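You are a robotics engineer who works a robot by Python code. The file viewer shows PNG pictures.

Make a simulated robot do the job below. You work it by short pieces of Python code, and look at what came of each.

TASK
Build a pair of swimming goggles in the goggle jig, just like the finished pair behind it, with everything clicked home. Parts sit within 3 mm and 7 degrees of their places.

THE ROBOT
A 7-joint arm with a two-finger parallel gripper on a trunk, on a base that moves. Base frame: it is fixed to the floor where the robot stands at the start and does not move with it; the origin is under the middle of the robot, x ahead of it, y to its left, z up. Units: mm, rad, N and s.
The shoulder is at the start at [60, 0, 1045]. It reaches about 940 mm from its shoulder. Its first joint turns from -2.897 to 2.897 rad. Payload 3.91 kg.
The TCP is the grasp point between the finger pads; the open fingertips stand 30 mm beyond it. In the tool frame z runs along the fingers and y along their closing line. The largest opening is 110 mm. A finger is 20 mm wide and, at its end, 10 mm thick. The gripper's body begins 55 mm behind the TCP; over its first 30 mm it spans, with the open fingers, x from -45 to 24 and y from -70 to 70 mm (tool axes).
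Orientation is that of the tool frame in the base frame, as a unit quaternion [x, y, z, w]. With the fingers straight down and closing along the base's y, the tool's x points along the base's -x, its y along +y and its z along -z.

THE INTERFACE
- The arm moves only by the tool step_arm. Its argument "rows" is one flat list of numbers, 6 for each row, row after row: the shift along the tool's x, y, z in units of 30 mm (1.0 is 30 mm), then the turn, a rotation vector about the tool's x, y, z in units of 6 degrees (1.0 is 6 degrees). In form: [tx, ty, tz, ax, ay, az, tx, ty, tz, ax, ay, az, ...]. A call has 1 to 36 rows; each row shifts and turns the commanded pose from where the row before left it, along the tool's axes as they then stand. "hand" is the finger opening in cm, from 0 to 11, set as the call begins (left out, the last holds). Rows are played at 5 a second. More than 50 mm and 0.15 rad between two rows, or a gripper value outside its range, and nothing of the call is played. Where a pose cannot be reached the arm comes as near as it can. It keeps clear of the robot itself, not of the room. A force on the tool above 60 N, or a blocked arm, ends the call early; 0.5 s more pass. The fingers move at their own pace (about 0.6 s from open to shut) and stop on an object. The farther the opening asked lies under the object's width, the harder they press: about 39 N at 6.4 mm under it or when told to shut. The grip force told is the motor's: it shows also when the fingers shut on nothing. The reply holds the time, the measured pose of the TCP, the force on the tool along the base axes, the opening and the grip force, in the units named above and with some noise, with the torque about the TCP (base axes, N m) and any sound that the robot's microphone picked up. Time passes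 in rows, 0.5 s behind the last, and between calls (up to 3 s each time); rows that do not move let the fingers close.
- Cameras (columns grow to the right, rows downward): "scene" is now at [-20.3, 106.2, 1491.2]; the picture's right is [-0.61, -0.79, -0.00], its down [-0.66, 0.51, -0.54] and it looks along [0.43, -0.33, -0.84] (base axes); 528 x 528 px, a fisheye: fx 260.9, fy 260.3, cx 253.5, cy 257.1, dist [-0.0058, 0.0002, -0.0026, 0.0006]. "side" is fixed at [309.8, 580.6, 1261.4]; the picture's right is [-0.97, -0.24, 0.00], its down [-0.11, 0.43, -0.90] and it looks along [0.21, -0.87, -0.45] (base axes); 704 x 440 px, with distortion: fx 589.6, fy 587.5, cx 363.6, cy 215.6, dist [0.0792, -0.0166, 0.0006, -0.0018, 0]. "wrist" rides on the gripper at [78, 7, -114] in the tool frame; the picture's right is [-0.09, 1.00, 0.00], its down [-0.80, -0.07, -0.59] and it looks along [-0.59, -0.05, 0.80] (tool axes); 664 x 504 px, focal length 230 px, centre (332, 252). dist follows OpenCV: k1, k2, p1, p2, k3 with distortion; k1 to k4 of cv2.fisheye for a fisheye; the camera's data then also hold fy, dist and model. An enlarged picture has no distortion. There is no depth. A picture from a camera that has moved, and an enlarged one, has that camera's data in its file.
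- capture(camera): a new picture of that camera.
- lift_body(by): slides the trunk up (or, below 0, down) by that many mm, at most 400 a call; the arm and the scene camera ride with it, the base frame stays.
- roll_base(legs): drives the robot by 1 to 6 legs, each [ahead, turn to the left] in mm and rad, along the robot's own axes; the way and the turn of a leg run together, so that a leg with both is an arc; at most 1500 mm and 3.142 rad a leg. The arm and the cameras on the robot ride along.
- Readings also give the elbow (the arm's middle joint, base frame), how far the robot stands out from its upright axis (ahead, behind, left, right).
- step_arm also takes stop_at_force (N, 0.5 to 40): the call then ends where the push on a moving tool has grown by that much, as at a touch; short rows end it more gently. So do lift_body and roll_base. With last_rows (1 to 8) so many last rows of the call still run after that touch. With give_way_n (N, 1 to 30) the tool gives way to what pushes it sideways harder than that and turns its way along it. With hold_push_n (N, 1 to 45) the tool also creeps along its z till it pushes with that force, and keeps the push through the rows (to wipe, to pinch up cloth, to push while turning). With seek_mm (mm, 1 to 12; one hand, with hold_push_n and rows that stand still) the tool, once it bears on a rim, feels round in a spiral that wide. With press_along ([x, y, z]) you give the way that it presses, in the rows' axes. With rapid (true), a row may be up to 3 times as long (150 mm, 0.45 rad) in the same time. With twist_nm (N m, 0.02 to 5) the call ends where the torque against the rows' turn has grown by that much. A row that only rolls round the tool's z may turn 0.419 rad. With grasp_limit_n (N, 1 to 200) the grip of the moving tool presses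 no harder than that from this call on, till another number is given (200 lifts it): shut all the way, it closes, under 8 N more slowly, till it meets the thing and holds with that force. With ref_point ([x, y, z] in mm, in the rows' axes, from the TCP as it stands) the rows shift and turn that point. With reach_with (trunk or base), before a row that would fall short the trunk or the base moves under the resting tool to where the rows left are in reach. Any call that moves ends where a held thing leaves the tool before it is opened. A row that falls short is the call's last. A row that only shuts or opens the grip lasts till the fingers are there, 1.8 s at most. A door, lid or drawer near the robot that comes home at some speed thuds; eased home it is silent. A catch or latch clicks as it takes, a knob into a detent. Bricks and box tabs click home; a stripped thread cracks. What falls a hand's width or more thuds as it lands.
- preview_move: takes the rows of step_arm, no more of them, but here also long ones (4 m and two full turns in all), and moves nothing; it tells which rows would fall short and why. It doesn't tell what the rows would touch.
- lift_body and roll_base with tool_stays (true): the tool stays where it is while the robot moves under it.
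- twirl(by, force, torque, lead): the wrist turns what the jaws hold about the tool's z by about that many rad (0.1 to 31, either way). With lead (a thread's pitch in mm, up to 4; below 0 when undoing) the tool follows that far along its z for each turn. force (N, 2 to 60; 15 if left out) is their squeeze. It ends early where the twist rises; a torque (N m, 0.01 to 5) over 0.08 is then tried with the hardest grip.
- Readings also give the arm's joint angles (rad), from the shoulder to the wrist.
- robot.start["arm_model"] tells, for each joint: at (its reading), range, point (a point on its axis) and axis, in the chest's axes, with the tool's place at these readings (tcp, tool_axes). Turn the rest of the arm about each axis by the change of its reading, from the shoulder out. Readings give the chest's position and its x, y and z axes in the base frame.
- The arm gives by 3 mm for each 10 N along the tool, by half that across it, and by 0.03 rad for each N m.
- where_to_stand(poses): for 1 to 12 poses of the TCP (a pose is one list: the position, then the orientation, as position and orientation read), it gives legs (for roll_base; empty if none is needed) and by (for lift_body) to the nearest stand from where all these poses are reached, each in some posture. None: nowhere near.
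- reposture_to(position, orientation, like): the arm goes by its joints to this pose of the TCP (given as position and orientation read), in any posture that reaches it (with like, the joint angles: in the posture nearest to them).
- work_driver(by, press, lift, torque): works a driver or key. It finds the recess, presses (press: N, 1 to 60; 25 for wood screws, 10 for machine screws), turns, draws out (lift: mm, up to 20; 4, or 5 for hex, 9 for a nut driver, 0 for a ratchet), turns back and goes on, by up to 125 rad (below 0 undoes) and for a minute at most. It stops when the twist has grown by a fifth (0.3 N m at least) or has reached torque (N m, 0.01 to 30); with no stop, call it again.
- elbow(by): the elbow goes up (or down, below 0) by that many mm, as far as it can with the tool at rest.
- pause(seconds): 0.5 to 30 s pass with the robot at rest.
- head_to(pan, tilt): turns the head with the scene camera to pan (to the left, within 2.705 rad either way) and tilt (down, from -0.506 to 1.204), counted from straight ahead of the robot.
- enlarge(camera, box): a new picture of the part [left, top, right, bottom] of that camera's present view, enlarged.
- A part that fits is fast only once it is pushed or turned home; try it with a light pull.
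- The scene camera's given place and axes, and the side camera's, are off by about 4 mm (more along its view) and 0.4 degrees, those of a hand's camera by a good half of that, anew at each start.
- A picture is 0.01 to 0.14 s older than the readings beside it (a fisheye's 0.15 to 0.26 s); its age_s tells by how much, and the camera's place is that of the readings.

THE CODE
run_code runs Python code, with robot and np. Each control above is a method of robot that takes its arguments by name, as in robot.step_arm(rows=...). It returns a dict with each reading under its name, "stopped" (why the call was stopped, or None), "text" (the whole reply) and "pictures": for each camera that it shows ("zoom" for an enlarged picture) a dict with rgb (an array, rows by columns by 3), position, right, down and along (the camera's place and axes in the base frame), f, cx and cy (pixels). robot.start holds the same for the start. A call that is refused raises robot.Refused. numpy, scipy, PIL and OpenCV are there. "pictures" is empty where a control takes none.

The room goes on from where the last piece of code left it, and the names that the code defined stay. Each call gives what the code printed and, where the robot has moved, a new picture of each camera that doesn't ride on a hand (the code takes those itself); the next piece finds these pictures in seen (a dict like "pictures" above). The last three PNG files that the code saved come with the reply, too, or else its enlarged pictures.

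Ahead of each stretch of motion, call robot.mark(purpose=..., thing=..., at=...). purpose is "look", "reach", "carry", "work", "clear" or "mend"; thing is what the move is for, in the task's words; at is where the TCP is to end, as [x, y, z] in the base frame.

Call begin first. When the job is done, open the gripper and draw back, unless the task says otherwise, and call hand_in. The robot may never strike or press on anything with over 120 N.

Request:
begin()

```text
The code runs in /workdir/runs/start0.
time: 0.0
position: [185.5, -401.8, 999.0]
orientation: [0.0, 1.0, 0.0, 0.0]
contact_force: [0.7, 0.7, 0.1]
torque: [-0.03, -0.04, -0.01]
width: 110.2
finger_force: 0.0
joint angles: [-0.808, -0.867, -1.599, 2.03, -0.929, 1.258, -0.419]
elbow: [-112.1, -236.7, 1288.9]
trunk travel left (down, up): [-490.0, 120.0]
robot x, y, heading: [0.7, 3.1, -0.002]
stands out: [250.0, 250.0, 258.0, 472.0]
chest position: [0.2, -0.2, 1044.5]
chest axes: [[1.0, 0.0, 0.0], [0.0, 1.0, 0.0001], [0.0, -0.0001, 1.0]]
head pan, tilt: [-0.66, 0.995]
at 0 s; pictures: scene, side
```

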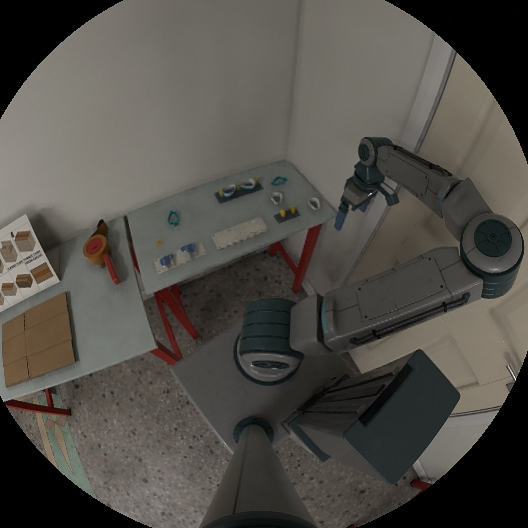

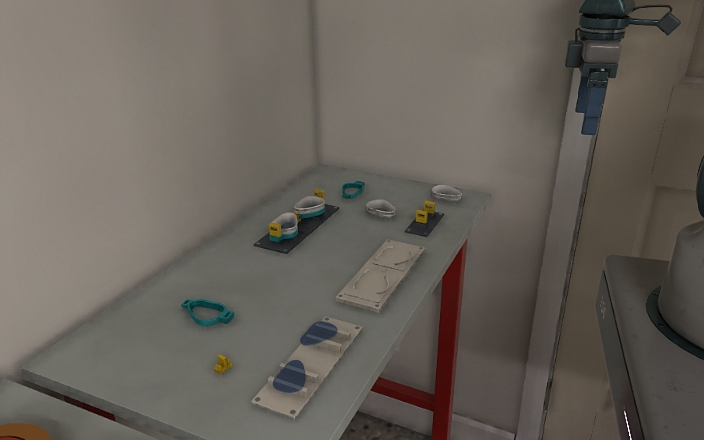

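```python
print(robot.start.keys())
print(robot.start['arm_model'])
for k,v in robot.start['pictures'].items():
    print(k,{a:b for a,b in v.items() if a!='rgb'})
from PIL import Image
def sv(p,name):
    Image.fromarray(p['rgb']).save(name)
r=robot.enlarge(camera='side',box=[240,170,360,260]); z1=r['pictures']['zoom']; print({a:b for a,b in z1.items() if a!='rgb'}, z1['rgb'].shape)
r=robot.enlarge(camera='side',box=[320,225,440,320]); z2=r['pictures']['zoom']
r=robot.enlarge(camera='side',box=[335,165,475,245]); z3=r['pictures']['zoom']
```

```text
dict_keys(['stopped', 'text', 'time', 'position', 'orientation', 'contact_force', 'torque', 'width', 'finger_force', 'joint angles', 'elbow', 'trunk travel left (down, up)', 'robot x, y, heading', 'stands out', 'chest position', 'chest axes', 'head pan, tilt', 'pictures', 'arm_model'])
{'at': [-0.80739, -0.86795, -1.59942, 2.03052, -0.92904, 1.25926, -0.4187], 'range': [[-2.86234, 2.86234], [-1.46608, 2.05949], [-2.56563, 2.56563], [0.03491, 2.56563], [-2.86234, 2.86234], [-2.00713, 2.00713], [-3.00197, 3.00197]], 'point': [[60.0, 0.1, -159.9], [60.0, 0.1, 0.1], [-0.1, -62.7, 73.8], [-113.6, -236.0, 244.9], [-22.2, -309.8, 232.1], [184.8, -401.8, 159.2], [184.8, -401.8, 89.2]], 'axis': [[0.0, -0.0001, -1.0], [-0.7225, 0.6914, 0.0], [-0.5275, -0.5512, 0.6464], [0.4675, 0.447, 0.7626], [0.8698, -0.3868, -0.3064], [0.4064, 0.9137, 0.0002], [0.0002, 0.0001, -1.0]], 'slides': [False, False, False, False, False, False, False], 'tcp': [184.9, -401.8, -45.8], 'tool_axes': [[-1.0, -0.0001, -0.0002], [-0.0001, 1.0, 0.0001], [0.0002, 0.0001, -1.0]]}
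scene {'position': array([ -20.3,  106.2, 1491.2]), 'right': array([-6.132e-01, -7.899e-01, -1.000e-04]), 'down': array([-0.6624,  0.5143, -0.5447]), 'along': array([ 0.4303, -0.334 , -0.8386]), 'f': 260.9, 'cx': 253.5, 'cy': 257.1, 'fy': 260.3, 'dist': array([-0.0058,  0.0002, -0.0026,  0.0006]), 'model': 'fisheye', 'age_s': 0.215}
wrist {'position': array([ 106.4, -395.2, 1112.5]), 'right': array([ 8.780e-02,  9.961e-01, -1.000e-04]), 'down': array([ 0.801 , -0.0706,  0.5944]), 'along': array([ 0.5921, -0.0523, -0.8042]), 'f': 230.2, 'cx': 332.0, 'cy': 252.0, 'age_s': 0.133}
side {'position': array([ 309.8,  580.6, 1261.4]), 'right': array([-0.9716, -0.2368,  0.    ]), 'down': array([-0.1055,  0.4331, -0.8952]), 'along': array([ 0.2119, -0.8697, -0.4457]), 'f': 589.6, 'cx': 363.6, 'cy': 215.6, 'fy': 587.5, 'dist': array([ 0.0792, -0.0166,  0.0006, -0.0018,  0.    ]), 'model': 'radial', 'age_s': 0.1}
{'position': array([ 309.8,  580.6, 1261.4]), 'right': array([-0.9716, -0.2368,  0.    ]), 'down': array([-0.1055,  0.4331, -0.8952]), 'along': array([ 0.2119, -0.8697, -0.4457]), 'f': 2885.6, 'cx': 661.6, 'cy': 223.7, 'age_s': 0.1} (442, 704, 3)
at 0 s; pictures: 002_zoom.png, 003_zoom.png, 004_zoom.png
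```

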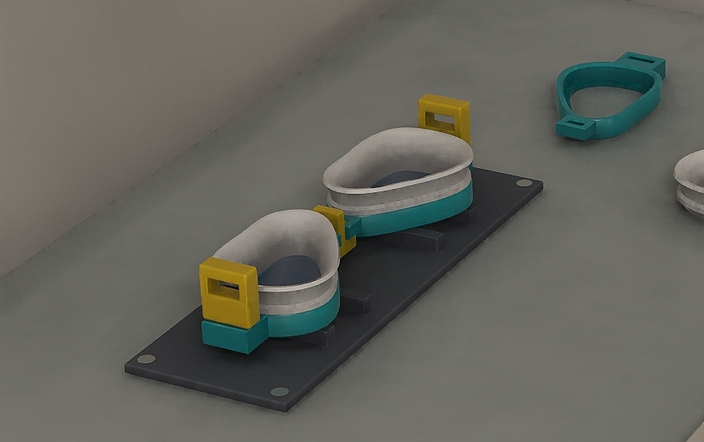

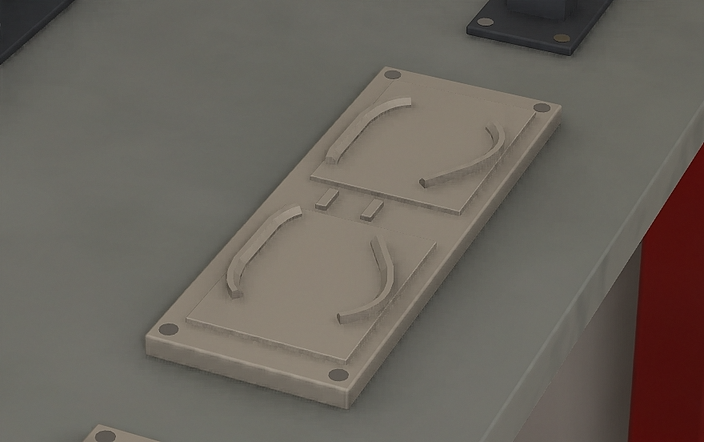

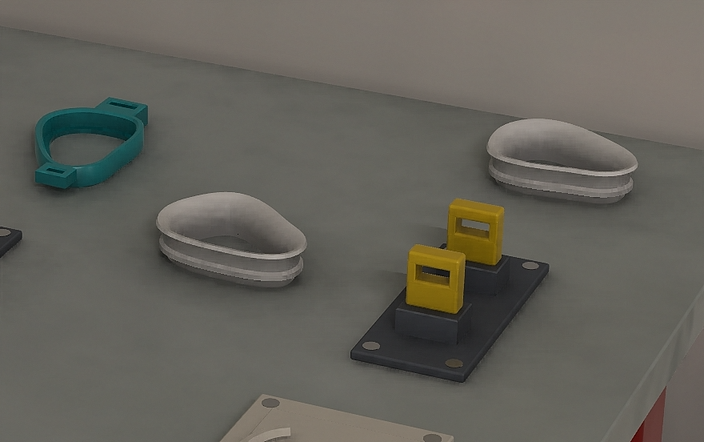

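```python
r=robot.enlarge(camera='side',box=[170,285,260,385]); z4=r['pictures']['zoom']
r=robot.enlarge(camera='side',box=[240,305,370,425]); z5=r['pictures']['zoom']
r=robot.enlarge(camera='scene',box=[140,150,340,290]); z6=r['pictures']['zoom']
```

```text
at 0 s; pictures: 005_zoom.png, 006_zoom.png, 007_zoom.png
```

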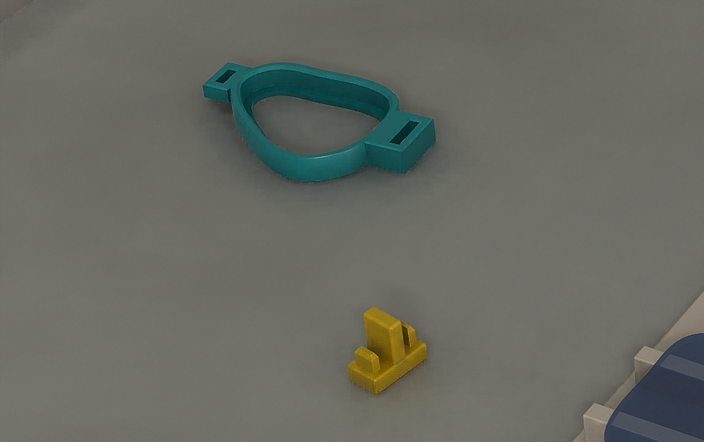

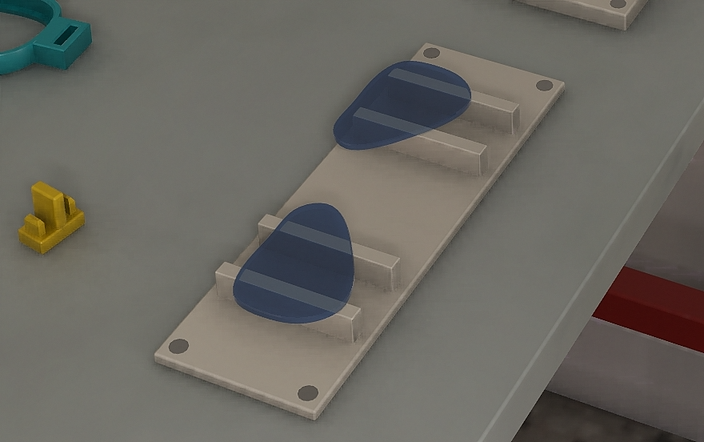

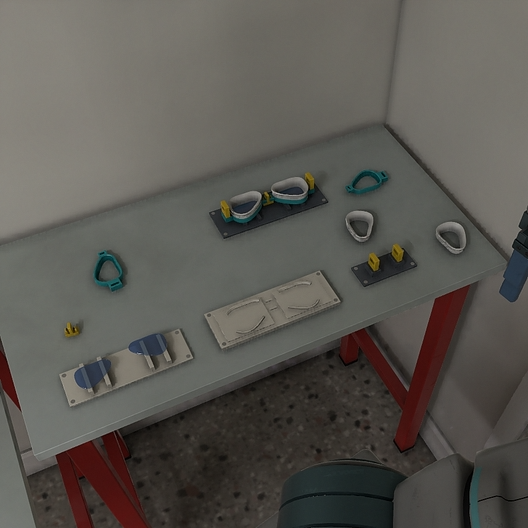

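```python
def enl(cam,box):
    return robot.enlarge(camera=cam,box=[float(b) for b in box])['pictures']['zoom']
s1=enl('scene',[205,160,275,220])
s2=enl('scene',[205,200,275,265])
s3=enl('scene',[260,165,330,235])
for s in (s1,s2,s3): print({a:b for a,b in s.items() if a!='rgb'}, s['rgb'].shape)
```

```text
{'position': array([ -20.3,  106.2, 1491.2]), 'right': array([-6.132e-01, -7.899e-01, -1.000e-04]), 'down': array([-0.6624,  0.5143, -0.5447]), 'along': array([ 0.4303, -0.334 , -0.8386]), 'f': 1855.3, 'cx': 367.0, 'cy': 765.3, 'age_s': 0.215} (528, 528, 3)
{'position': array([ -20.3,  106.2, 1491.2]), 'right': array([-6.132e-01, -7.899e-01, -1.000e-04]), 'down': array([-0.6624,  0.5143, -0.5447]), 'along': array([ 0.4303, -0.334 , -0.8386]), 'f': 1916.0, 'cx': 366.5, 'cy': 451.0, 'age_s': 0.215} (528, 528, 3)
{'position': array([ -20.3,  106.2, 1491.2]), 'right': array([-6.132e-01, -7.899e-01, -1.000e-04]), 'down': array([-0.6624,  0.5143, -0.5447]), 'along': array([ 0.4303, -0.334 , -0.8386]), 'f': 1780.0, 'cx': -39.9, 'cy': 679.4, 'age_s': 0.215} (528, 528, 3)
at 0 s; pictures: 008_zoom.png, 009_zoom.png, 010_zoom.png
```

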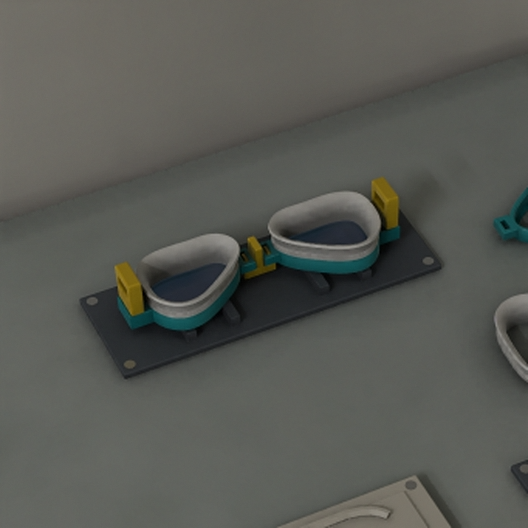

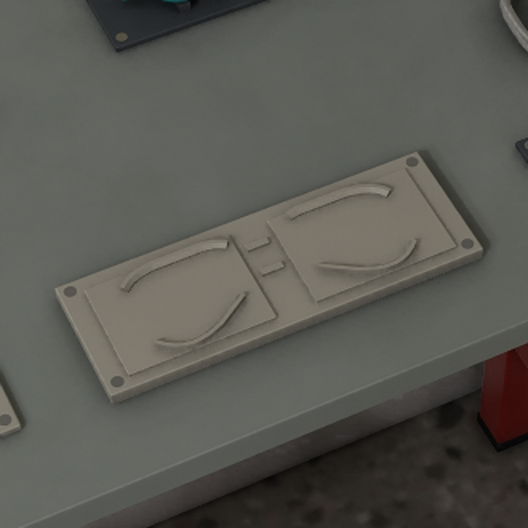

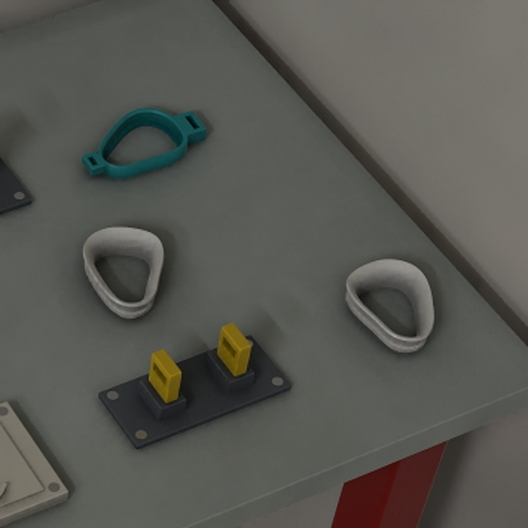

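```python
import cv2
from scipy.spatial.transform import Rotation as Rot
np.set_printoptions(precision=2,suppress=True,linewidth=150)
def camR(p):
    R=np.array([p['right'],p['down'],p['along']],float)
    u,s,vt=np.linalg.svd(R); return u@vt
def ray(p,uv):
    d=camR(p).T@np.array([(uv[0]-p['cx'])/p['f'],(uv[1]-p['cy'])/p['f'],1.0]); return np.array(p['position'],float),d/np.linalg.norm(d)
def proj(p,X):
    X=np.asarray(X,float); c=(X-np.array(p['position']))@camR(p).T
    return np.stack([p['cx']+p['f']*c[...,0]/c[...,2],p['cy']+p['f']*c[...,1]/c[...,2]],-1)
def onz(p,uv,z):
    o,d=ray(p,uv); return o+d*(z-o[2])/d[2]
def tri(*obs):
    A=np.zeros((3,3));b=np.zeros(3); rs=[ray(p,uv) for p,uv in obs]
    for o,d in rs:
        M=np.eye(3)-np.outer(d,d);A+=M;b+=M@o
    X=np.linalg.solve(A,b)
    return X,[float(np.round(np.linalg.norm(np.cross(X-o,d)),2)) for o,d in rs]
s4=enl('scene',[145,225,215,285])
s5=enl('scene',[145,195,205,255])
pairs={'jigFL':((z2,(169,329)),(s2,(70,291))),'jigNL':((z2,(338,375)),(s2,(117.5,381))),'jigFR':((z2,(392.5,74.5)),(s2,(412,161))),'jigNR':((z2,(542,107.5)),(s2,(467.5,244))),
'modFL':((z1,(146,359)),(s1,(92,300.5))),'modNL':((z1,(280,392)),(s1,(130,364))),'modNR':((z1,(524,183)),(s1,(428,261))),
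'clFL':((z3,(371,345.5)),(s3,(112.5,395))),'clNL':((z3,(454,363)),(s3,(141,434.5))),'clNR':((z3,(530,266)),(s3,(277.5,381)))}
for k,v in pairs.items(): print(k,*tri(*v))
```

```text
jigFL [ 517.82 -129.78  757.62] [0.97, 0.97]
jigNL [ 459.36 -118.29  757.43] [0.76, 0.76]
jigFR [ 480.94 -311.57  758.69] [1.16, 1.16]
jigNR [ 421.99 -299.38  758.98] [1.22, 1.22]
modFL [ 704.14 -257.91  753.38] [1.7, 1.7]
modNL [ 649.01 -246.95  753.45] [1.52, 1.52]
modNR [ 611.61 -428.02  754.68] [1.87, 1.87]
clFL [ 454.94 -368.45  755.09] [1.35, 1.35]
clNL [ 423.6  -361.99  755.26] [1.29, 1.29]
clNR [ 406.71 -447.32  755.15] [1.36, 1.36]
at 0 s; pictures: 011_zoom.png, 012_zoom.png
```

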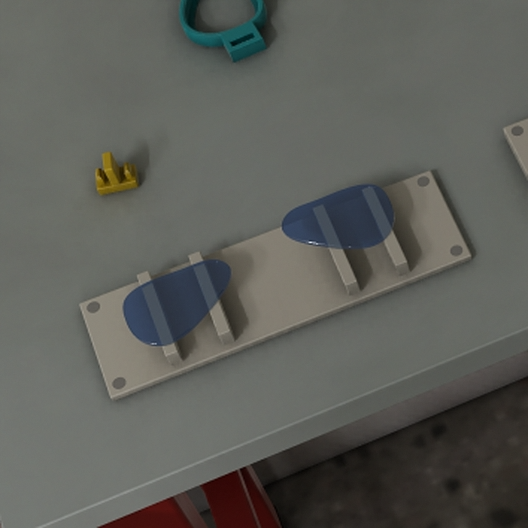

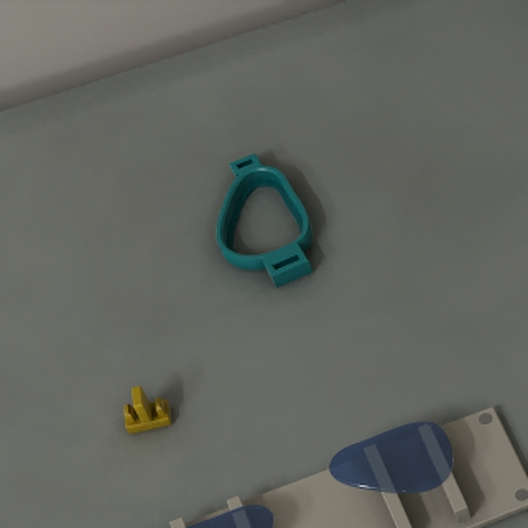

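```python
def ortho(p,c,z,half=(50,50),sc=6,ang=0.0):
    # picture up = direction ang (from +x), picture right = -y side
    ex=np.array([np.cos(ang),np.sin(ang)]); ey=np.array([-np.sin(ang),np.cos(ang)])
    W=int(2*half[0]*sc);H=int(2*half[1]*sc)
    uu,vv=np.meshgrid(np.arange(W),np.arange(H))
    a=-(vv-H/2)/sc; b=-(uu-W/2)/sc
    X=np.stack([c[0]+a*ex[0]+b*ey[0],c[1]+a*ex[1]+b*ey[1],np.full(a.shape,z)],-1)
    m=proj(p,X).astype(np.float32)
    return cv2.remap(p['rgb'],m[...,0],m[...,1],cv2.INTER_CUBIC)
def grid(im,sc,step=10):
    im=im.copy();H,W=im.shape[:2];o=im.copy()
    for k in range(-100,100):
        x=int(round(W/2+k*step*sc));y=int(round(H/2+k*step*sc))
        col=(255,0,0) if k==0 else (255,255,255)
        if 0<=x<W: cv2.line(o,(x,0),(x,H),col,1)
        if 0<=y<H: cv2.line(o,(0,y),(W,y),col,1)
    return cv2.addWeighted(im,0.75,o,0.25,0)
def save(im,name): Image.fromarray(np.ascontiguousarray(im)).save(name)
def gain(im,g=1.5): return np.clip(im.astype(float)*g,0,255).astype(np.uint8)
save(grid(gain(ortho(z6,(550,-200),755,(450,250),1.6)),1.6,50),'top.png')
for k,v in {'lFL':((z5,(178.5,346)),(s4,(93,307))),'lNL':((z5,(308,393)),(s4,(119,383))),'lFR':((z5,(431.5,52.5)),(s4,(423,181.5))),'lNR':((z5,(544.5,85.5)),(s4,(456,250.5))),
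 'brTop':((z4,(382,317)),(s4,(109.5,159))),'slotbig':((z4,(405.5,131)),(s5,(286,262))),'slotsm':((z4,(225.5,76)),(s5,(244,163.5))),
 'slotbigR':((z3,(123,104)),(s3,(192,121))),'slotsmR':((z3,(56,171)),(s3,(92,161)))}.items(): print(k,*tri(*v))
save(robot.start['pictures']['wrist']['rgb'],'w0.png')
```

```text
lFL [557.38  91.86 751.71] [0.7, 0.7]
lNL [510.18 101.11 751.7 ] [0.48, 0.48]
lFR [522.82 -75.12 753.35] [1.05, 1.05]
lNR [475.83 -65.73 753.38] [0.74, 0.74]
brTop [623.7   46.11 765.05] [0.86, 0.86]
slotbig [660.66 -46.86 757.84] [1.43, 1.43]
slotsm [732.46 -61.45 757.39] [1.63, 1.63]
slotbigR [ 593.1  -549.95  760.5 ] [1.99, 1.99]
slotsmR [ 603.36 -478.23  759.93] [1.77, 1.77]
at 0 s; pictures: top.png, w0.png
```

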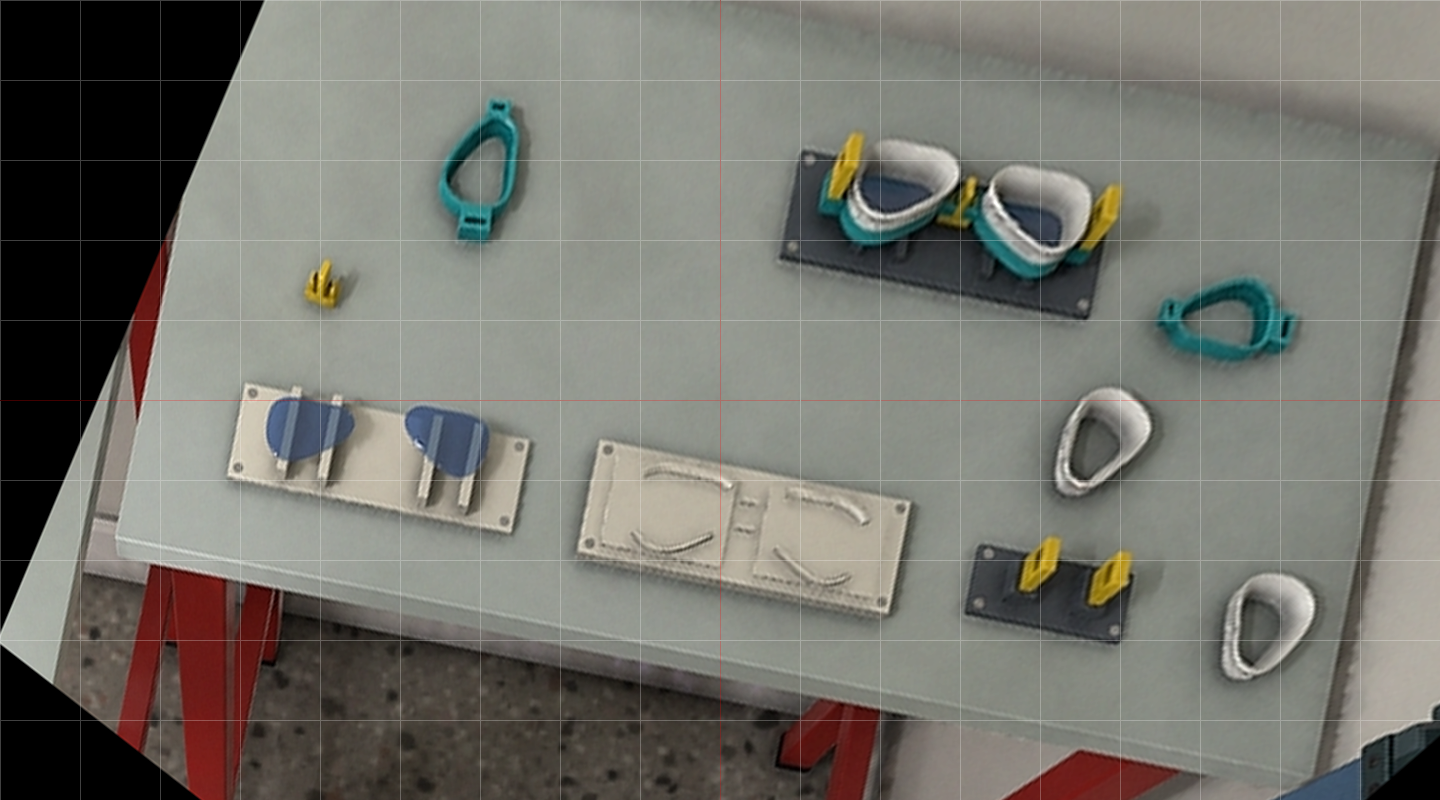

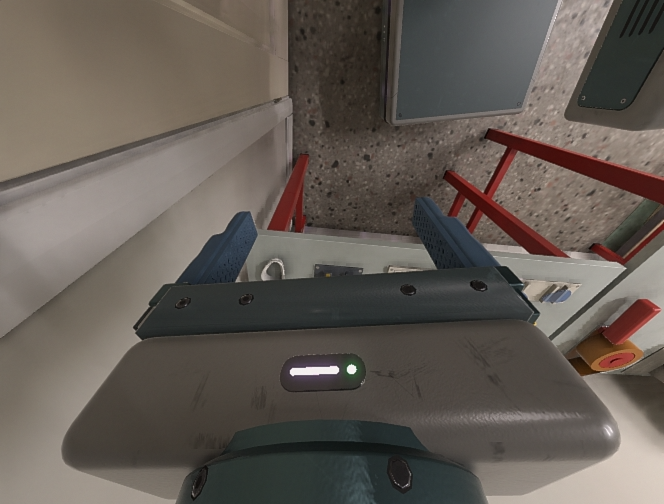

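```python
g1=enl('side',[540,0,700,150])
g2=enl('wrist',[170,150,510,330])
g3=enl('scene',[320,130,420,240])
```

```text
at 0 s; pictures: 013_zoom.png, 014_zoom.png, 015_zoom.png
```

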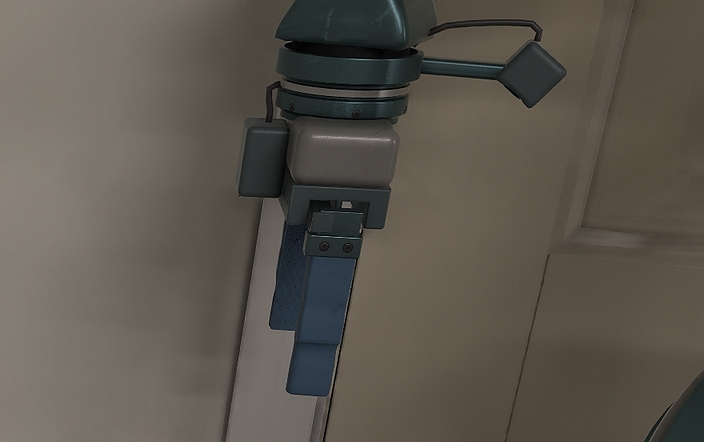

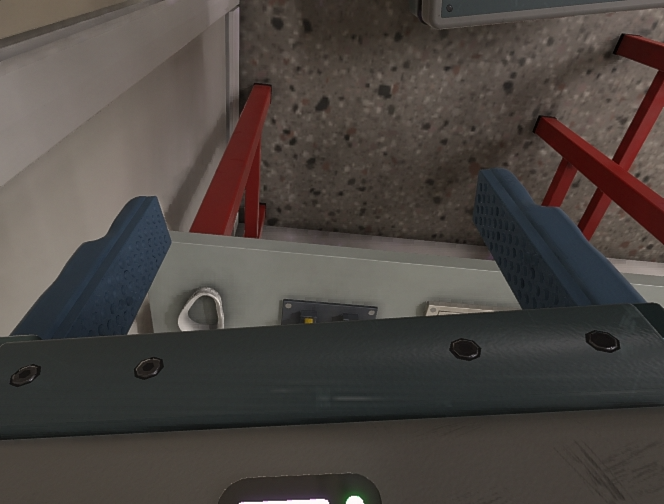

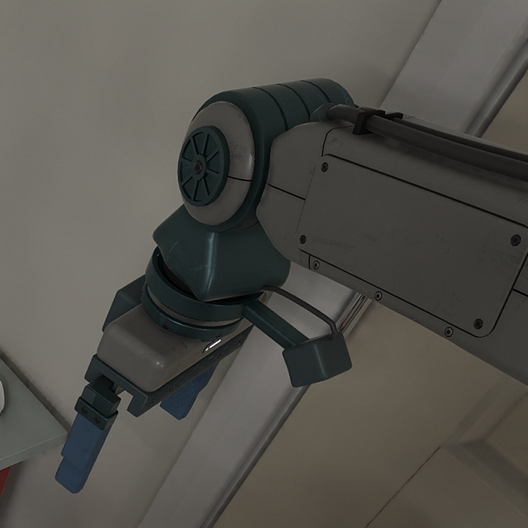

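```python
def enlc(cam,cx,cy,w):
    asp={'side':440/704,'scene':1.0,'wrist':504/664}[cam]
    return enl(cam,[cx-w/2,cy-w*asp/2,cx+w/2,cy+w*asp/2])
a=enlc('side',223,364,44); b=enlc('side',296,216,50); c=enlc('side',276,233,50); d=enlc('side',383,268,50); e=enlc('side',425,214,55); f_=enlc('side',207,312,64)
zb,zm1,zm2,zj,zc,zf=a,b,c,d,e,f_
save(gain(np.vstack([np.hstack([a['rgb'],b['rgb']]),np.hstack([c['rgb'],d['rgb']]),np.hstack([e['rgb'],f_['rgb']])])),'det.png')
```

```text
at 0 s; pictures: det.png
```

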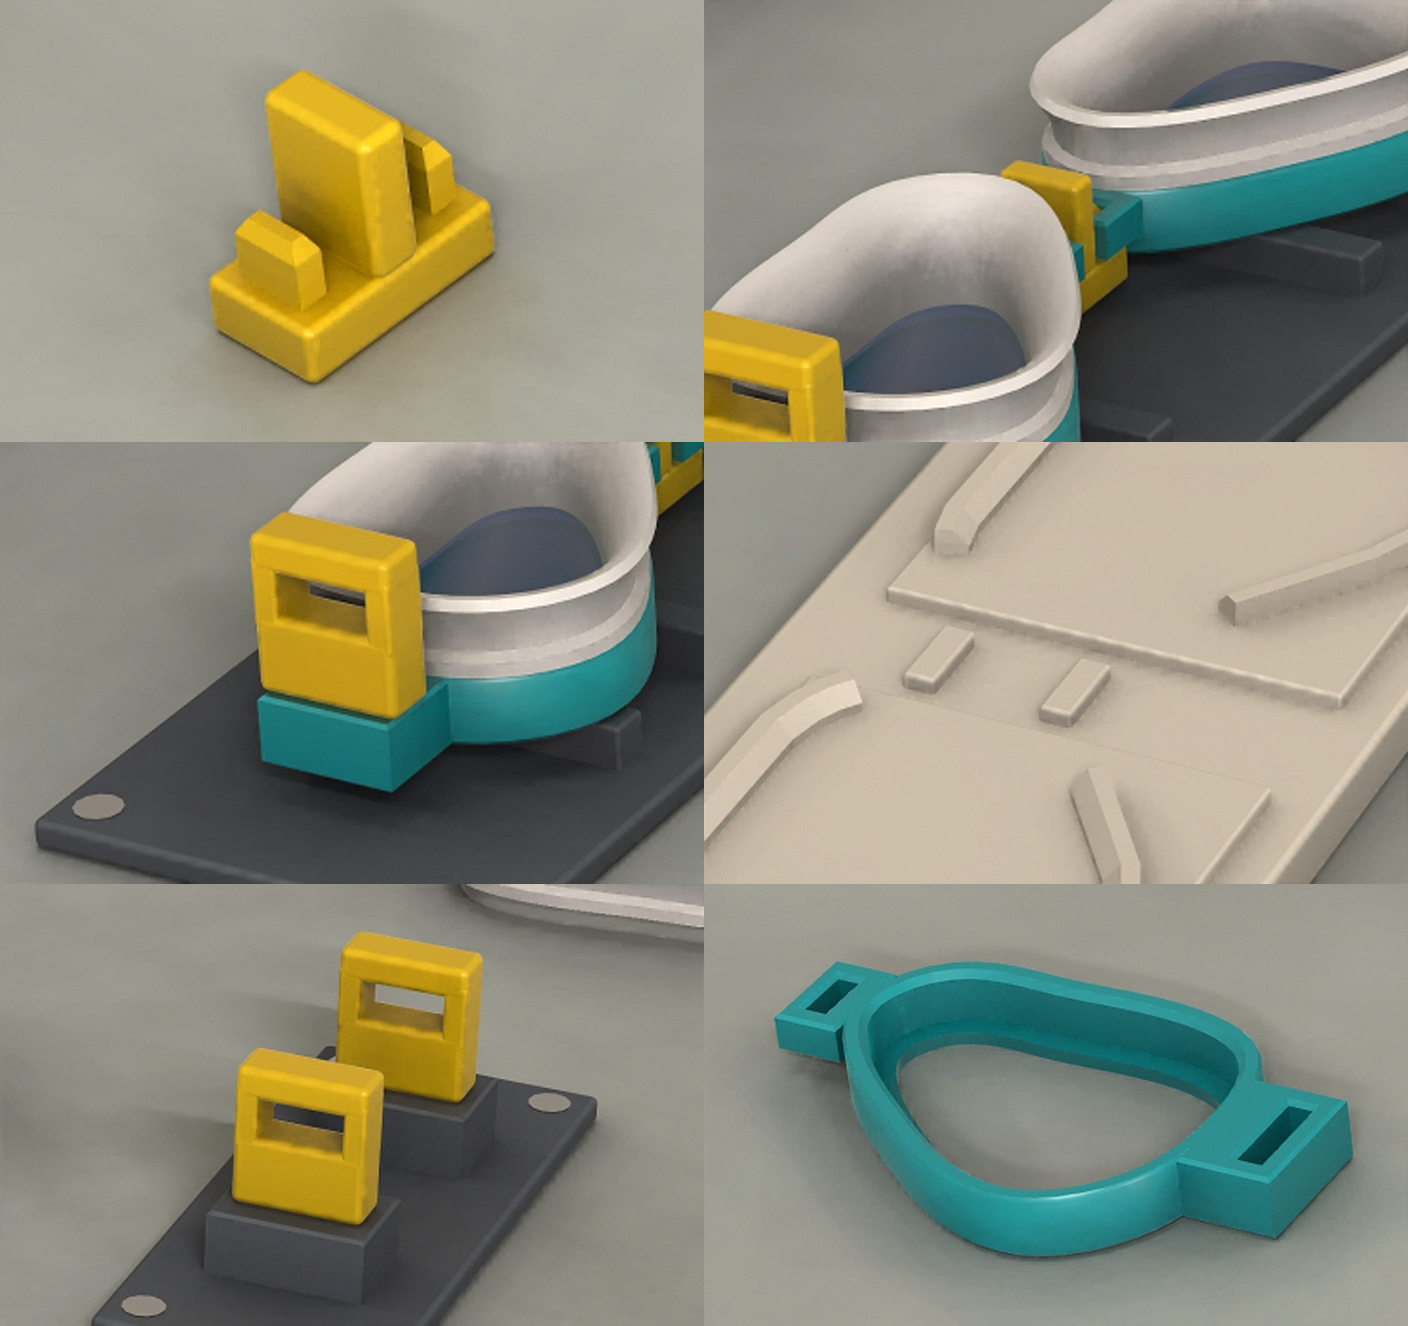

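```python
zl1=enlc('side',292,376,60); zl2=enlc('side',321,334,60); zg1=enlc('side',381,209,44); zg2=enlc('side',447,193,44); zf2=enlc('side',353,189,40); zm3=enlc('side',311,204,52)
save(gain(np.vstack([np.hstack([zl1['rgb'],zl2['rgb']]),np.hstack([zg1['rgb'],zg2['rgb']]),np.hstack([zf2['rgb'],zm3['rgb']])])),'det.png')
for i in range(4):
    r=robot.capture(camera='wrist')
    print({k:v for k,v in r.items() if k not in('pictures',)} if i==0 else '', {a:b for a,b in r['pictures']['wrist'].items() if a!='rgb'})
```

```text
{'stopped': None, 'text': 'taken', 'taken': ''} {'position': array([ 106.4, -395.2, 1112.5]), 'right': array([ 0.09,  1.  , -0.  ]), 'down': array([ 0.8 , -0.07,  0.59]), 'along': array([ 0.59, -0.05, -0.8 ]), 'f': 230.2, 'cx': 332.0, 'cy': 252.0, 'age_s': 0.133}
 {'position': array([ 106.4, -395.2, 1112.5]), 'right': array([ 0.09,  1.  , -0.  ]), 'down': array([ 0.8 , -0.07,  0.59]), 'along': array([ 0.59, -0.05, -0.8 ]), 'f': 230.2, 'cx': 332.0, 'cy': 252.0, 'age_s': 0.133}
 {'position': array([ 106.4, -395.2, 1112.5]), 'right': array([ 0.09,  1.  , -0.  ]), 'down': array([ 0.8 , -0.07,  0.59]), 'along': array([ 0.59, -0.05, -0.8 ]), 'f': 230.2, 'cx': 332.0, 'cy': 252.0, 'age_s': 0.133}
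 {'position': array([ 106.4, -395.2, 1112.5]), 'right': array([ 0.09,  1.  , -0.  ]), 'down': array([ 0.8 , -0.07,  0.59]), 'along': array([ 0.59, -0.05, -0.8 ]), 'f': 230.2, 'cx': 332.0, 'cy': 252.0, 'age_s': 0.133}
at 0 s; pictures: det.png
```

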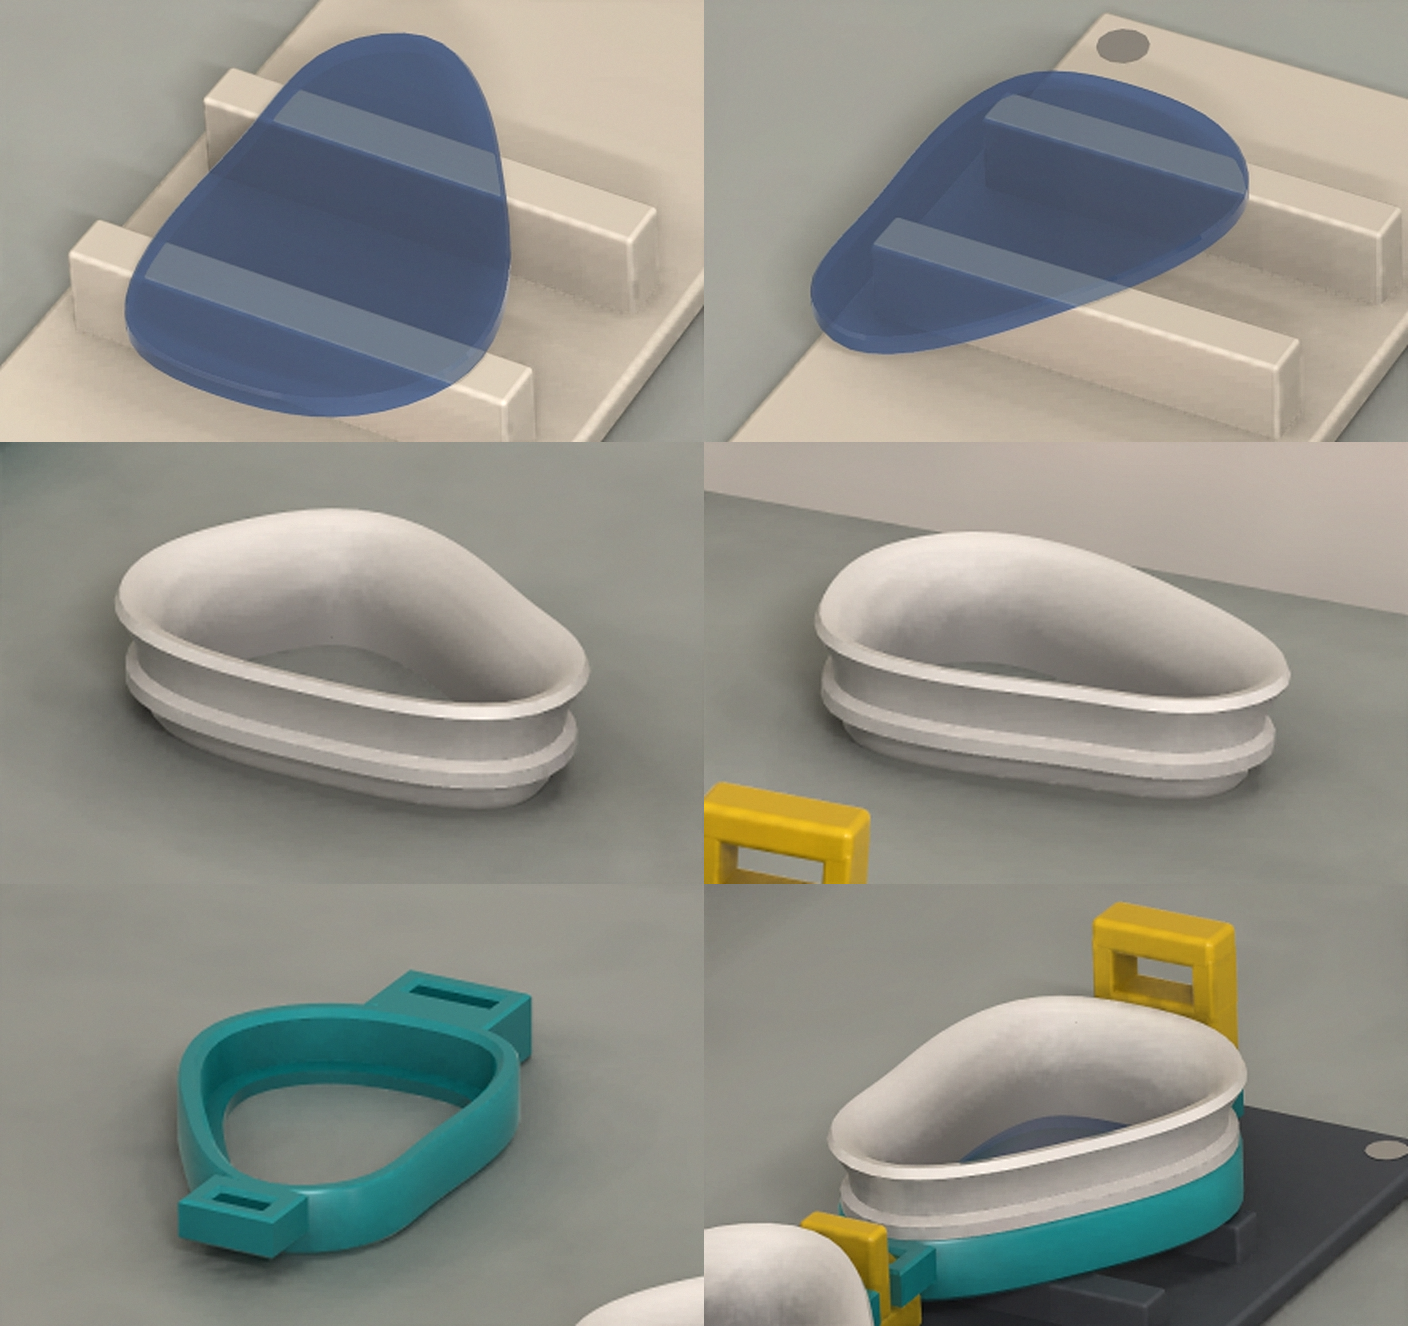

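```python
def rawcam(cam):
    return robot.capture(camera=cam)['pictures'][cam]
def projraw(p,X):
    c=(np.asarray(X,float)-p['position'])@camR(p).T
    x,y=c[0]/c[2],c[1]/c[2]
    m=p.get('model')
    if m=='fisheye':
        r=np.hypot(x,y);t=np.arctan(r);k=p['dist'];td=t*(1+k[0]*t**2+k[1]*t**4+k[2]*t**6+k[3]*t**8);x,y=x*td/r,y*td/r
    elif m=='radial':
        k1,k2,p1,p2,k3=p['dist'];r2=x*x+y*y;s=1+k1*r2+k2*r2*r2+k3*r2**3
        x,y=x*s+2*p1*x*y+p2*(r2+2*x*x),y*s+p1*(r2+2*y*y)+2*p2*x*y
    return np.array([p['cx']+p['f']*x,p['cy']+p.get('fy',p['f'])*y]),c
CAL={'side':np.zeros(6),'scene':np.zeros(6),'wrist':np.zeros(6)}
def fix(p,cal=None):
    d=(cal or CAL)[p['cam']];R=camR(p['raw']) 
    q=dict(p);q['position']=np.array(p['raw']['position'])+R.T@d[:3]
    R2=Rot.from_rotvec(d[3:]).as_matrix()@R
    q['right'],q['down'],q['along']=R2
    return q
def tag(p,cam):
    p['cam']=cam;p['raw']={k:np.array(p[k],float) for k in('position','right','down','along')};return p
SZ={'side':(704,440),'scene':(528,528),'wrist':(664,504)}
def look(cam,X,span,raw=None):
    raw=raw or tag(rawcam(cam),cam)
    uv,c=projraw(fix(raw),X);W,H=SZ[cam]
    if c[2]<10 or not(0<uv[0]<W and 0<uv[1]<H): return None
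    w=min(span*raw['f']/(np.linalg.norm(c) if cam=='scene' else c[2]),W);h=w*H/W
    l=np.clip(uv[0]-w/2,0,W-w);t=np.clip(uv[1]-h/2,0,H-h)
    return fix(tag(enl(cam,[l,t,l+w,t+h]),cam))
for p in (z1,z2,z3,z4,z5,zb,zm1,zm2,zj,zc,zf,zl1,zl2,zg1,zg2,zf2,zm3,g1): tag(p,'side')
for p in (s1,s2,s3,s4,s5,z6,g3): tag(p,'scene')
tag(g2,'wrist')
SCR={k:tri(*v)[0] for k,v in pairs.items()}
SCR.update({'lFL':np.array([557.38,91.86,751.71]),'lNL':np.array([510.18,101.11,751.7]),'lFR':np.array([522.82,-75.12,753.35]),'lNR':np.array([475.83,-65.73,753.38])})
SCR['modFR']=SCR['modFL']+SCR['modNR']-SCR['modNL'];SCR['clFR']=SCR['clFL']+SCR['clNR']-SCR['clNL']
from scipy import ndimage as ndi, optimize as opt
def findscrew(p,X,R0=2.5,search=3.5):
    sc=12;im=ortho(p,X[:2],X[2],(8,8),sc);g=ndi.gaussian_filter(im.astype(float).mean(2),1.5)
    th=np.linspace(0,2*np.pi,72,endpoint=False);C=g.shape[0]/2
    def ring(c,r): return ndi.map_coordinates(g,[c[1]+r*sc*np.sin(th),c[0]+r*sc*np.cos(th)],order=1,mode='nearest')
    def score(c):
        d=ring(c,R0+.35)-ring(c,R0-.35);return abs(np.mean(np.sign(d)*np.sqrt(abs(d))))
    best=max(((score((C+a,C+b)),a,b) for a in np.arange(-search*sc,search*sc,3) for b in np.arange(-search*sc,search*sc,3)))
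    c=np.array([C+best[1],C+best[2]])
    for it in range(3):
        rs=np.arange(R0-.6,R0+.6,.03);P=np.array([ring(c,r) for r in rs]);G=np.gradient(P,axis=0);G*=np.sign(G.sum())
        G=np.clip(G-0.5*G.max(0),0,None)+1e-9;re=(G*rs[:,None]).sum(0)/G.sum(0)
        A=np.c_[np.cos(th),np.sin(th),np.ones(72)]
        s=opt.least_squares(lambda x:A@x-re,[0,0,R0],loss='soft_l1',f_scale=.05).x;c=c+s[:2]*sc
    res=np.std(A@s-re)
    Y=np.array([X[0]-(c[1]-C)/sc,X[1]-(c[0]-C)/sc,X[2]])
    v=gain(im).copy();cv2.circle(v,(int(c[0]*16),int(c[1]*16)),int(s[2]*sc*16),(255,0,0),1,cv2.LINE_AA,4)
    return proj(p,Y),s[2],res,best[0],v
OBS=[]
def collect(cam,names,span=40):
    raw=tag(rawcam(cam),cam);out=[];vs=[]
    for k in names:
        p=look(cam,SCR[k],span if cam!='scene' else 90,raw)
        if p is None: continue
        uv,r,res,s,v=findscrew(p,SCR[k])
        ok=res<0.13 and s>2.0 and abs(r-2.5)<.25
        cv2.putText(v,k+('' if ok else ' X'),(2,14),0,.5,(255,255,0),1);vs.append(v)
        print(cam,k,'r %.2f res %.2f s %.1f'%(r,res,s),ok)
        if ok:
            q={a:b for a,b in p.items() if a!='rgb'};out.append((k,q,uv))
    return out,vs
def sheet(vs,n=7):
    vs=list(vs)
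    while len(vs)%n: vs.append(np.zeros_like(vs[0]))
    return np.vstack([np.hstack(vs[i:i+n]) for i in range(0,len(vs),n)])
o1,v1=collect('side',SCR);o2,v2=collect('scene',SCR);o3,v3=collect('wrist',['clNL','clNR','jigNR','lNL','lNR','lFL'])
save(sheet(v1+v2+v3,8),'scr.png')
```

```text
side jigFL r 2.63 res 0.25 s 2.7 False
side jigNL r 2.57 res 0.30 s 2.7 False
side jigFR r 2.57 res 0.29 s 2.6 False
side jigNR r 2.38 res 0.30 s 2.7 False
side modFL r 2.67 res 0.27 s 2.8 False
side modNL r 2.62 res 0.28 s 2.8 False
side modNR r 2.95 res 0.23 s 3.0 False
side clFL r 2.56 res 0.27 s 3.0 False
side clNL r 2.60 res 0.30 s 2.1 False
side clNR r 2.98 res 0.31 s 2.9 False
side lFL r 2.60 res 0.27 s 3.2 False
side lNL r 2.51 res 0.31 s 3.2 False
side lFR r 2.68 res 0.28 s 2.8 False
side lNR r 2.71 res 0.26 s 2.8 False
side modFR r 2.57 res 0.25 s 0.7 False
side clFR r 2.48 res 0.28 s 2.5 False
scene jigFL r 2.38 res 0.26 s 2.7 False
scene jigNL r 2.93 res 0.03 s 2.7 False
scene jigFR r 2.22 res 0.30 s 2.9 False
scene jigNR r 2.46 res 0.29 s 2.8 False
scene modFL r 2.90 res 0.06 s 3.3 False
scene modNL r 2.90 res 0.05 s 3.1 False
scene modNR r 2.87 res 0.05 s 3.4 False
scene clFL r 2.91 res 0.05 s 3.2 False
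scene clNL r 2.90 res 0.06 s 2.9 False
scene clNR r 2.91 res 0.03 s 3.2 False
scene lFL r 2.33 res 0.29 s 3.2 False
scene lNL r 2.95 res 0.04 s 2.7 False
scene lFR r 2.16 res 0.28 s 2.4 False
scene lNR r 2.88 res 0.17 s 2.6 False
scene modFR r 2.25 res 0.29 s 2.4 False
scene clFR r 2.17 res 0.16 s 3.4 False
wrist clNL r 2.72 res 0.26 s 2.9 False
wrist clNR r 2.62 res 0.29 s 2.8 False
wrist jigNR r 2.68 res 0.27 s 2.4 False
wrist lNL r 2.39 res 0.32 s 1.2 False
wrist lNR r 2.55 res 0.23 s 2.0 False
wrist lFL r 2.57 res 0.28 s 1.2 False
at 0 s; pictures: scr.png
```

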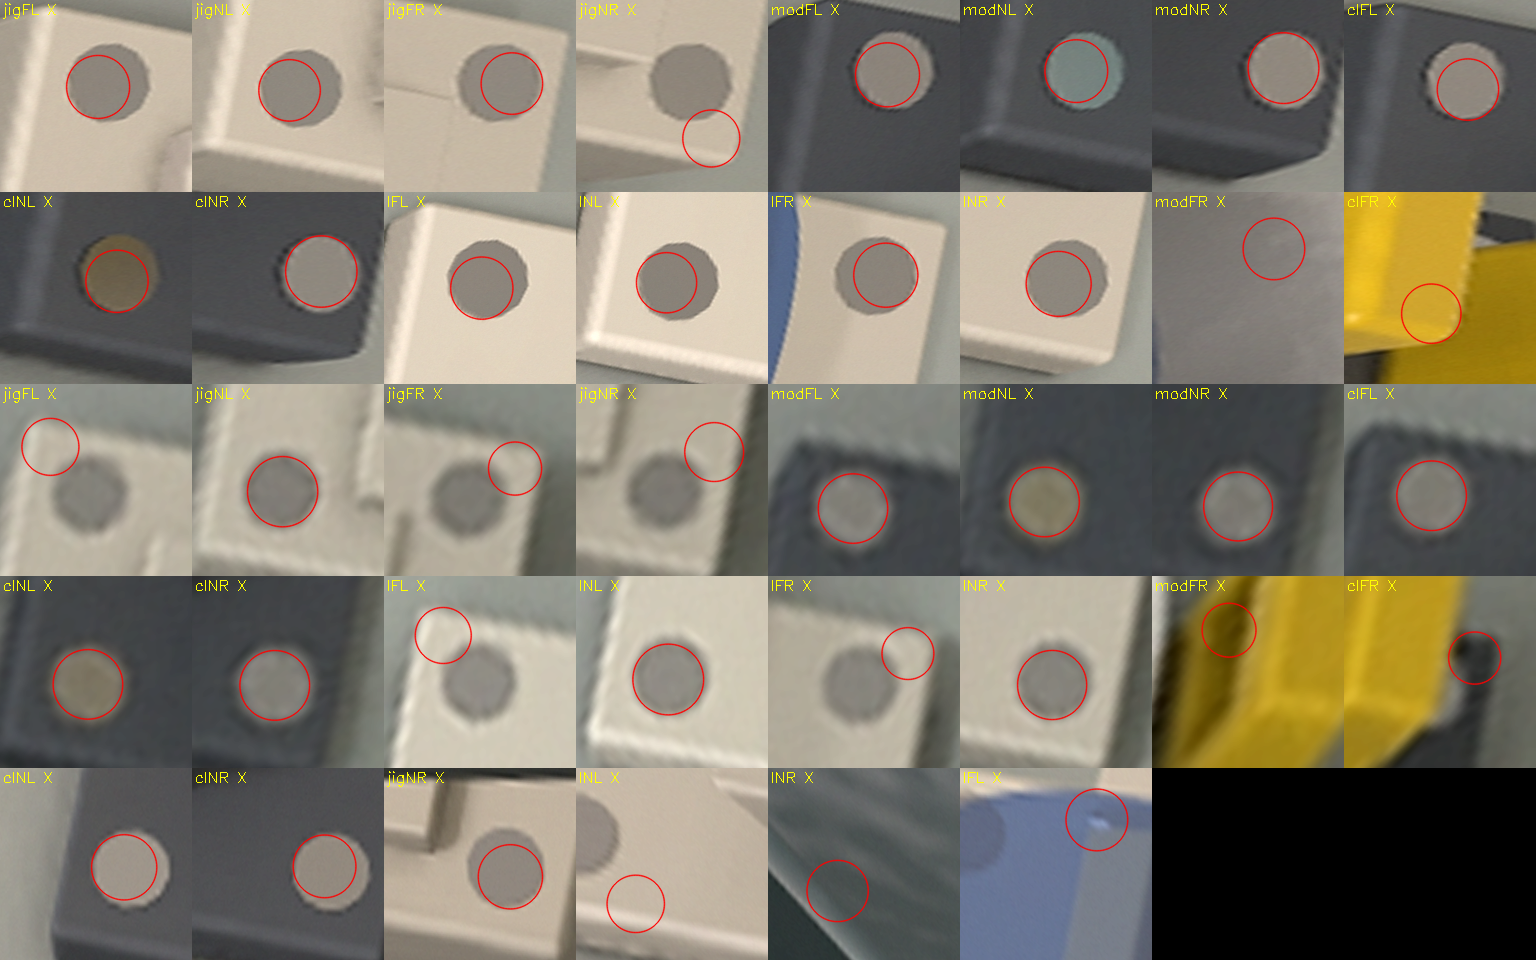

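```python
def findscrew(p,X,R0=3.2,search=3.5,sign=1):
    sc=10;hw=search+5.5;im=ortho(p,X[:2],X[2],(hw,hw),sc);g=ndi.gaussian_filter(im.astype(float).mean(2),1.2)
    th=np.linspace(0,2*np.pi,72,endpoint=False);C=g.shape[0]/2
    def ring(c,r): return ndi.map_coordinates(g,[c[1]+r*sc*np.sin(th),c[0]+r*sc*np.cos(th)],order=1,mode='nearest')
    def score(c):
        d=sign*(ring(c,R0+.4)-ring(c,R0-.4));return np.mean(np.sign(d)*np.sqrt(abs(d)))
    best=max(((score((C+a,C+b)),a,b) for a in np.arange(-search*sc,search*sc,3) for b in np.arange(-search*sc,search*sc,3)))
    c=np.array([C+best[1],C+best[2]])
    for it in range(3):
        rs=np.arange(R0-.7,R0+.7,.03);P=np.array([ring(c,r) for r in rs]);G=np.gradient(P,axis=0)*sign
        G=np.clip(G-0.5*G.max(0),0,None)+1e-9;re=(G*rs[:,None]).sum(0)/G.sum(0)
        A=np.c_[np.cos(th),np.sin(th),np.ones(72)]
        s=opt.least_squares(lambda x:A@x-re,[0,0,R0],loss='soft_l1',f_scale=.05).x;c=c+s[:2]*sc
    res=np.std(A@s-re)
    Y=np.array([X[0]-(c[1]-C)/sc,X[1]-(c[0]-C)/sc,X[2]])
    v=gain(im).copy();cv2.circle(v,(int(c[0]*16),int(c[1]*16)),int(s[2]*sc*16),(255,0,0),1,cv2.LINE_AA,4)
    return proj(p,Y),s[2],res,best[0],cv2.resize(v,(160,160)),Y-X
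def collect(cam,names,span=45,search=3.5,verbose=True):
    raw=tag(rawcam(cam),cam);out=[];vs=[]
    for k in names:
        p=look(cam,SCR[k],span if cam!='scene' else 60,raw)
        if p is None: continue
        uv,r,res,s,v,d=findscrew(p,SCR[k],search=search,sign=1 if k[0] in 'jl' else -1)
        ok=res<0.12 and s>2.2 and abs(r-3.2)<.2
        cv2.putText(v,k+('' if ok else ' X'),(2,14),0,.5,(255,255,0),1);vs.append(v)
        if verbose and ok: print(cam,k,'r %.2f res %.2f s %.1f'%(r,res,s),d[:2])
        if ok:
            q={a:b for a,b in p.items() if a!='rgb'};out.append((k,q,uv))
    return out,vs
o1,v1=collect('side',SCR);o2,v2=collect('scene',SCR);o3,v3=collect('wrist',['clNL','clNR','jigNR','lNL','lFL'],search=12)
save(sheet(v1+v2+v3,8),'scr.png')
```

```text
side jigFL r 3.33 res 0.08 s 6.0 [ 1.12 -1.02]
side jigNL r 3.33 res 0.08 s 5.8 [ 0.66 -1.06]
side jigFR r 3.36 res 0.10 s 5.3 [ 1.12 -1.56]
side jigNR r 3.35 res 0.11 s 5.5 [ 1.18 -1.51]
side modFL r 3.19 res 0.03 s 6.4 [ 2.17 -2.48]
side modNL r 3.18 res 0.04 s 5.8 [ 2.12 -2.37]
side modNR r 3.17 res 0.04 s 6.6 [ 2.16 -3.12]
side clFL r 3.17 res 0.03 s 6.5 [ 1.33 -2.1 ]
side clNL r 3.16 res 0.04 s 3.6 [ 1.27 -2.04]
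side clNR r 3.18 res 0.04 s 6.5 [ 1.18 -2.73]
side lFL r 3.30 res 0.06 s 7.1 [ 0.75 -0.61]
side lNL r 3.29 res 0.06 s 7.2 [ 0.56 -0.48]
side lFR r 3.33 res 0.07 s 5.9 [ 1.04 -0.91]
side lNR r 3.31 res 0.07 s 6.2 [ 0.8  -0.88]
scene jigFL r 3.22 res 0.09 s 5.3 [-1.15  0.62]
scene jigNL r 3.17 res 0.09 s 5.4 [-0.85  0.64]
scene jigFR r 3.21 res 0.09 s 5.1 [-1.62  1.02]
scene jigNR r 3.16 res 0.07 s 5.3 [-0.95  0.59]
scene modFL r 3.14 res 0.09 s 5.1 [-2.47  1.06]
scene modNL r 3.14 res 0.06 s 4.8 [-1.78  0.89]
scene modNR r 3.14 res 0.09 s 4.8 [-2.13  0.76]
scene clFL r 3.17 res 0.08 s 4.9 [-1.24  0.82]
scene clNL r 3.13 res 0.07 s 4.8 [-0.98  0.67]
scene clNR r 3.12 res 0.09 s 5.2 [-1.08  1.07]
scene lFL r 3.23 res 0.11 s 5.5 [-0.8   0.09]
scene lNL r 3.18 res 0.09 s 5.9 [-0.36  0.17]
scene lFR r 3.21 res 0.07 s 4.9 [-1.03  0.3 ]
scene lNR r 3.18 res 0.10 s 5.3 [-0.67  0.23]
wrist clNL r 3.17 res 0.04 s 6.3 [-0.39 -2.87]
wrist clNR r 3.16 res 0.03 s 6.0 [-0.58 -3.58]
wrist jigNR r 3.27 res 0.06 s 5.2 [-0.28 -2.11]
at 0 s; pictures: scr.png
```

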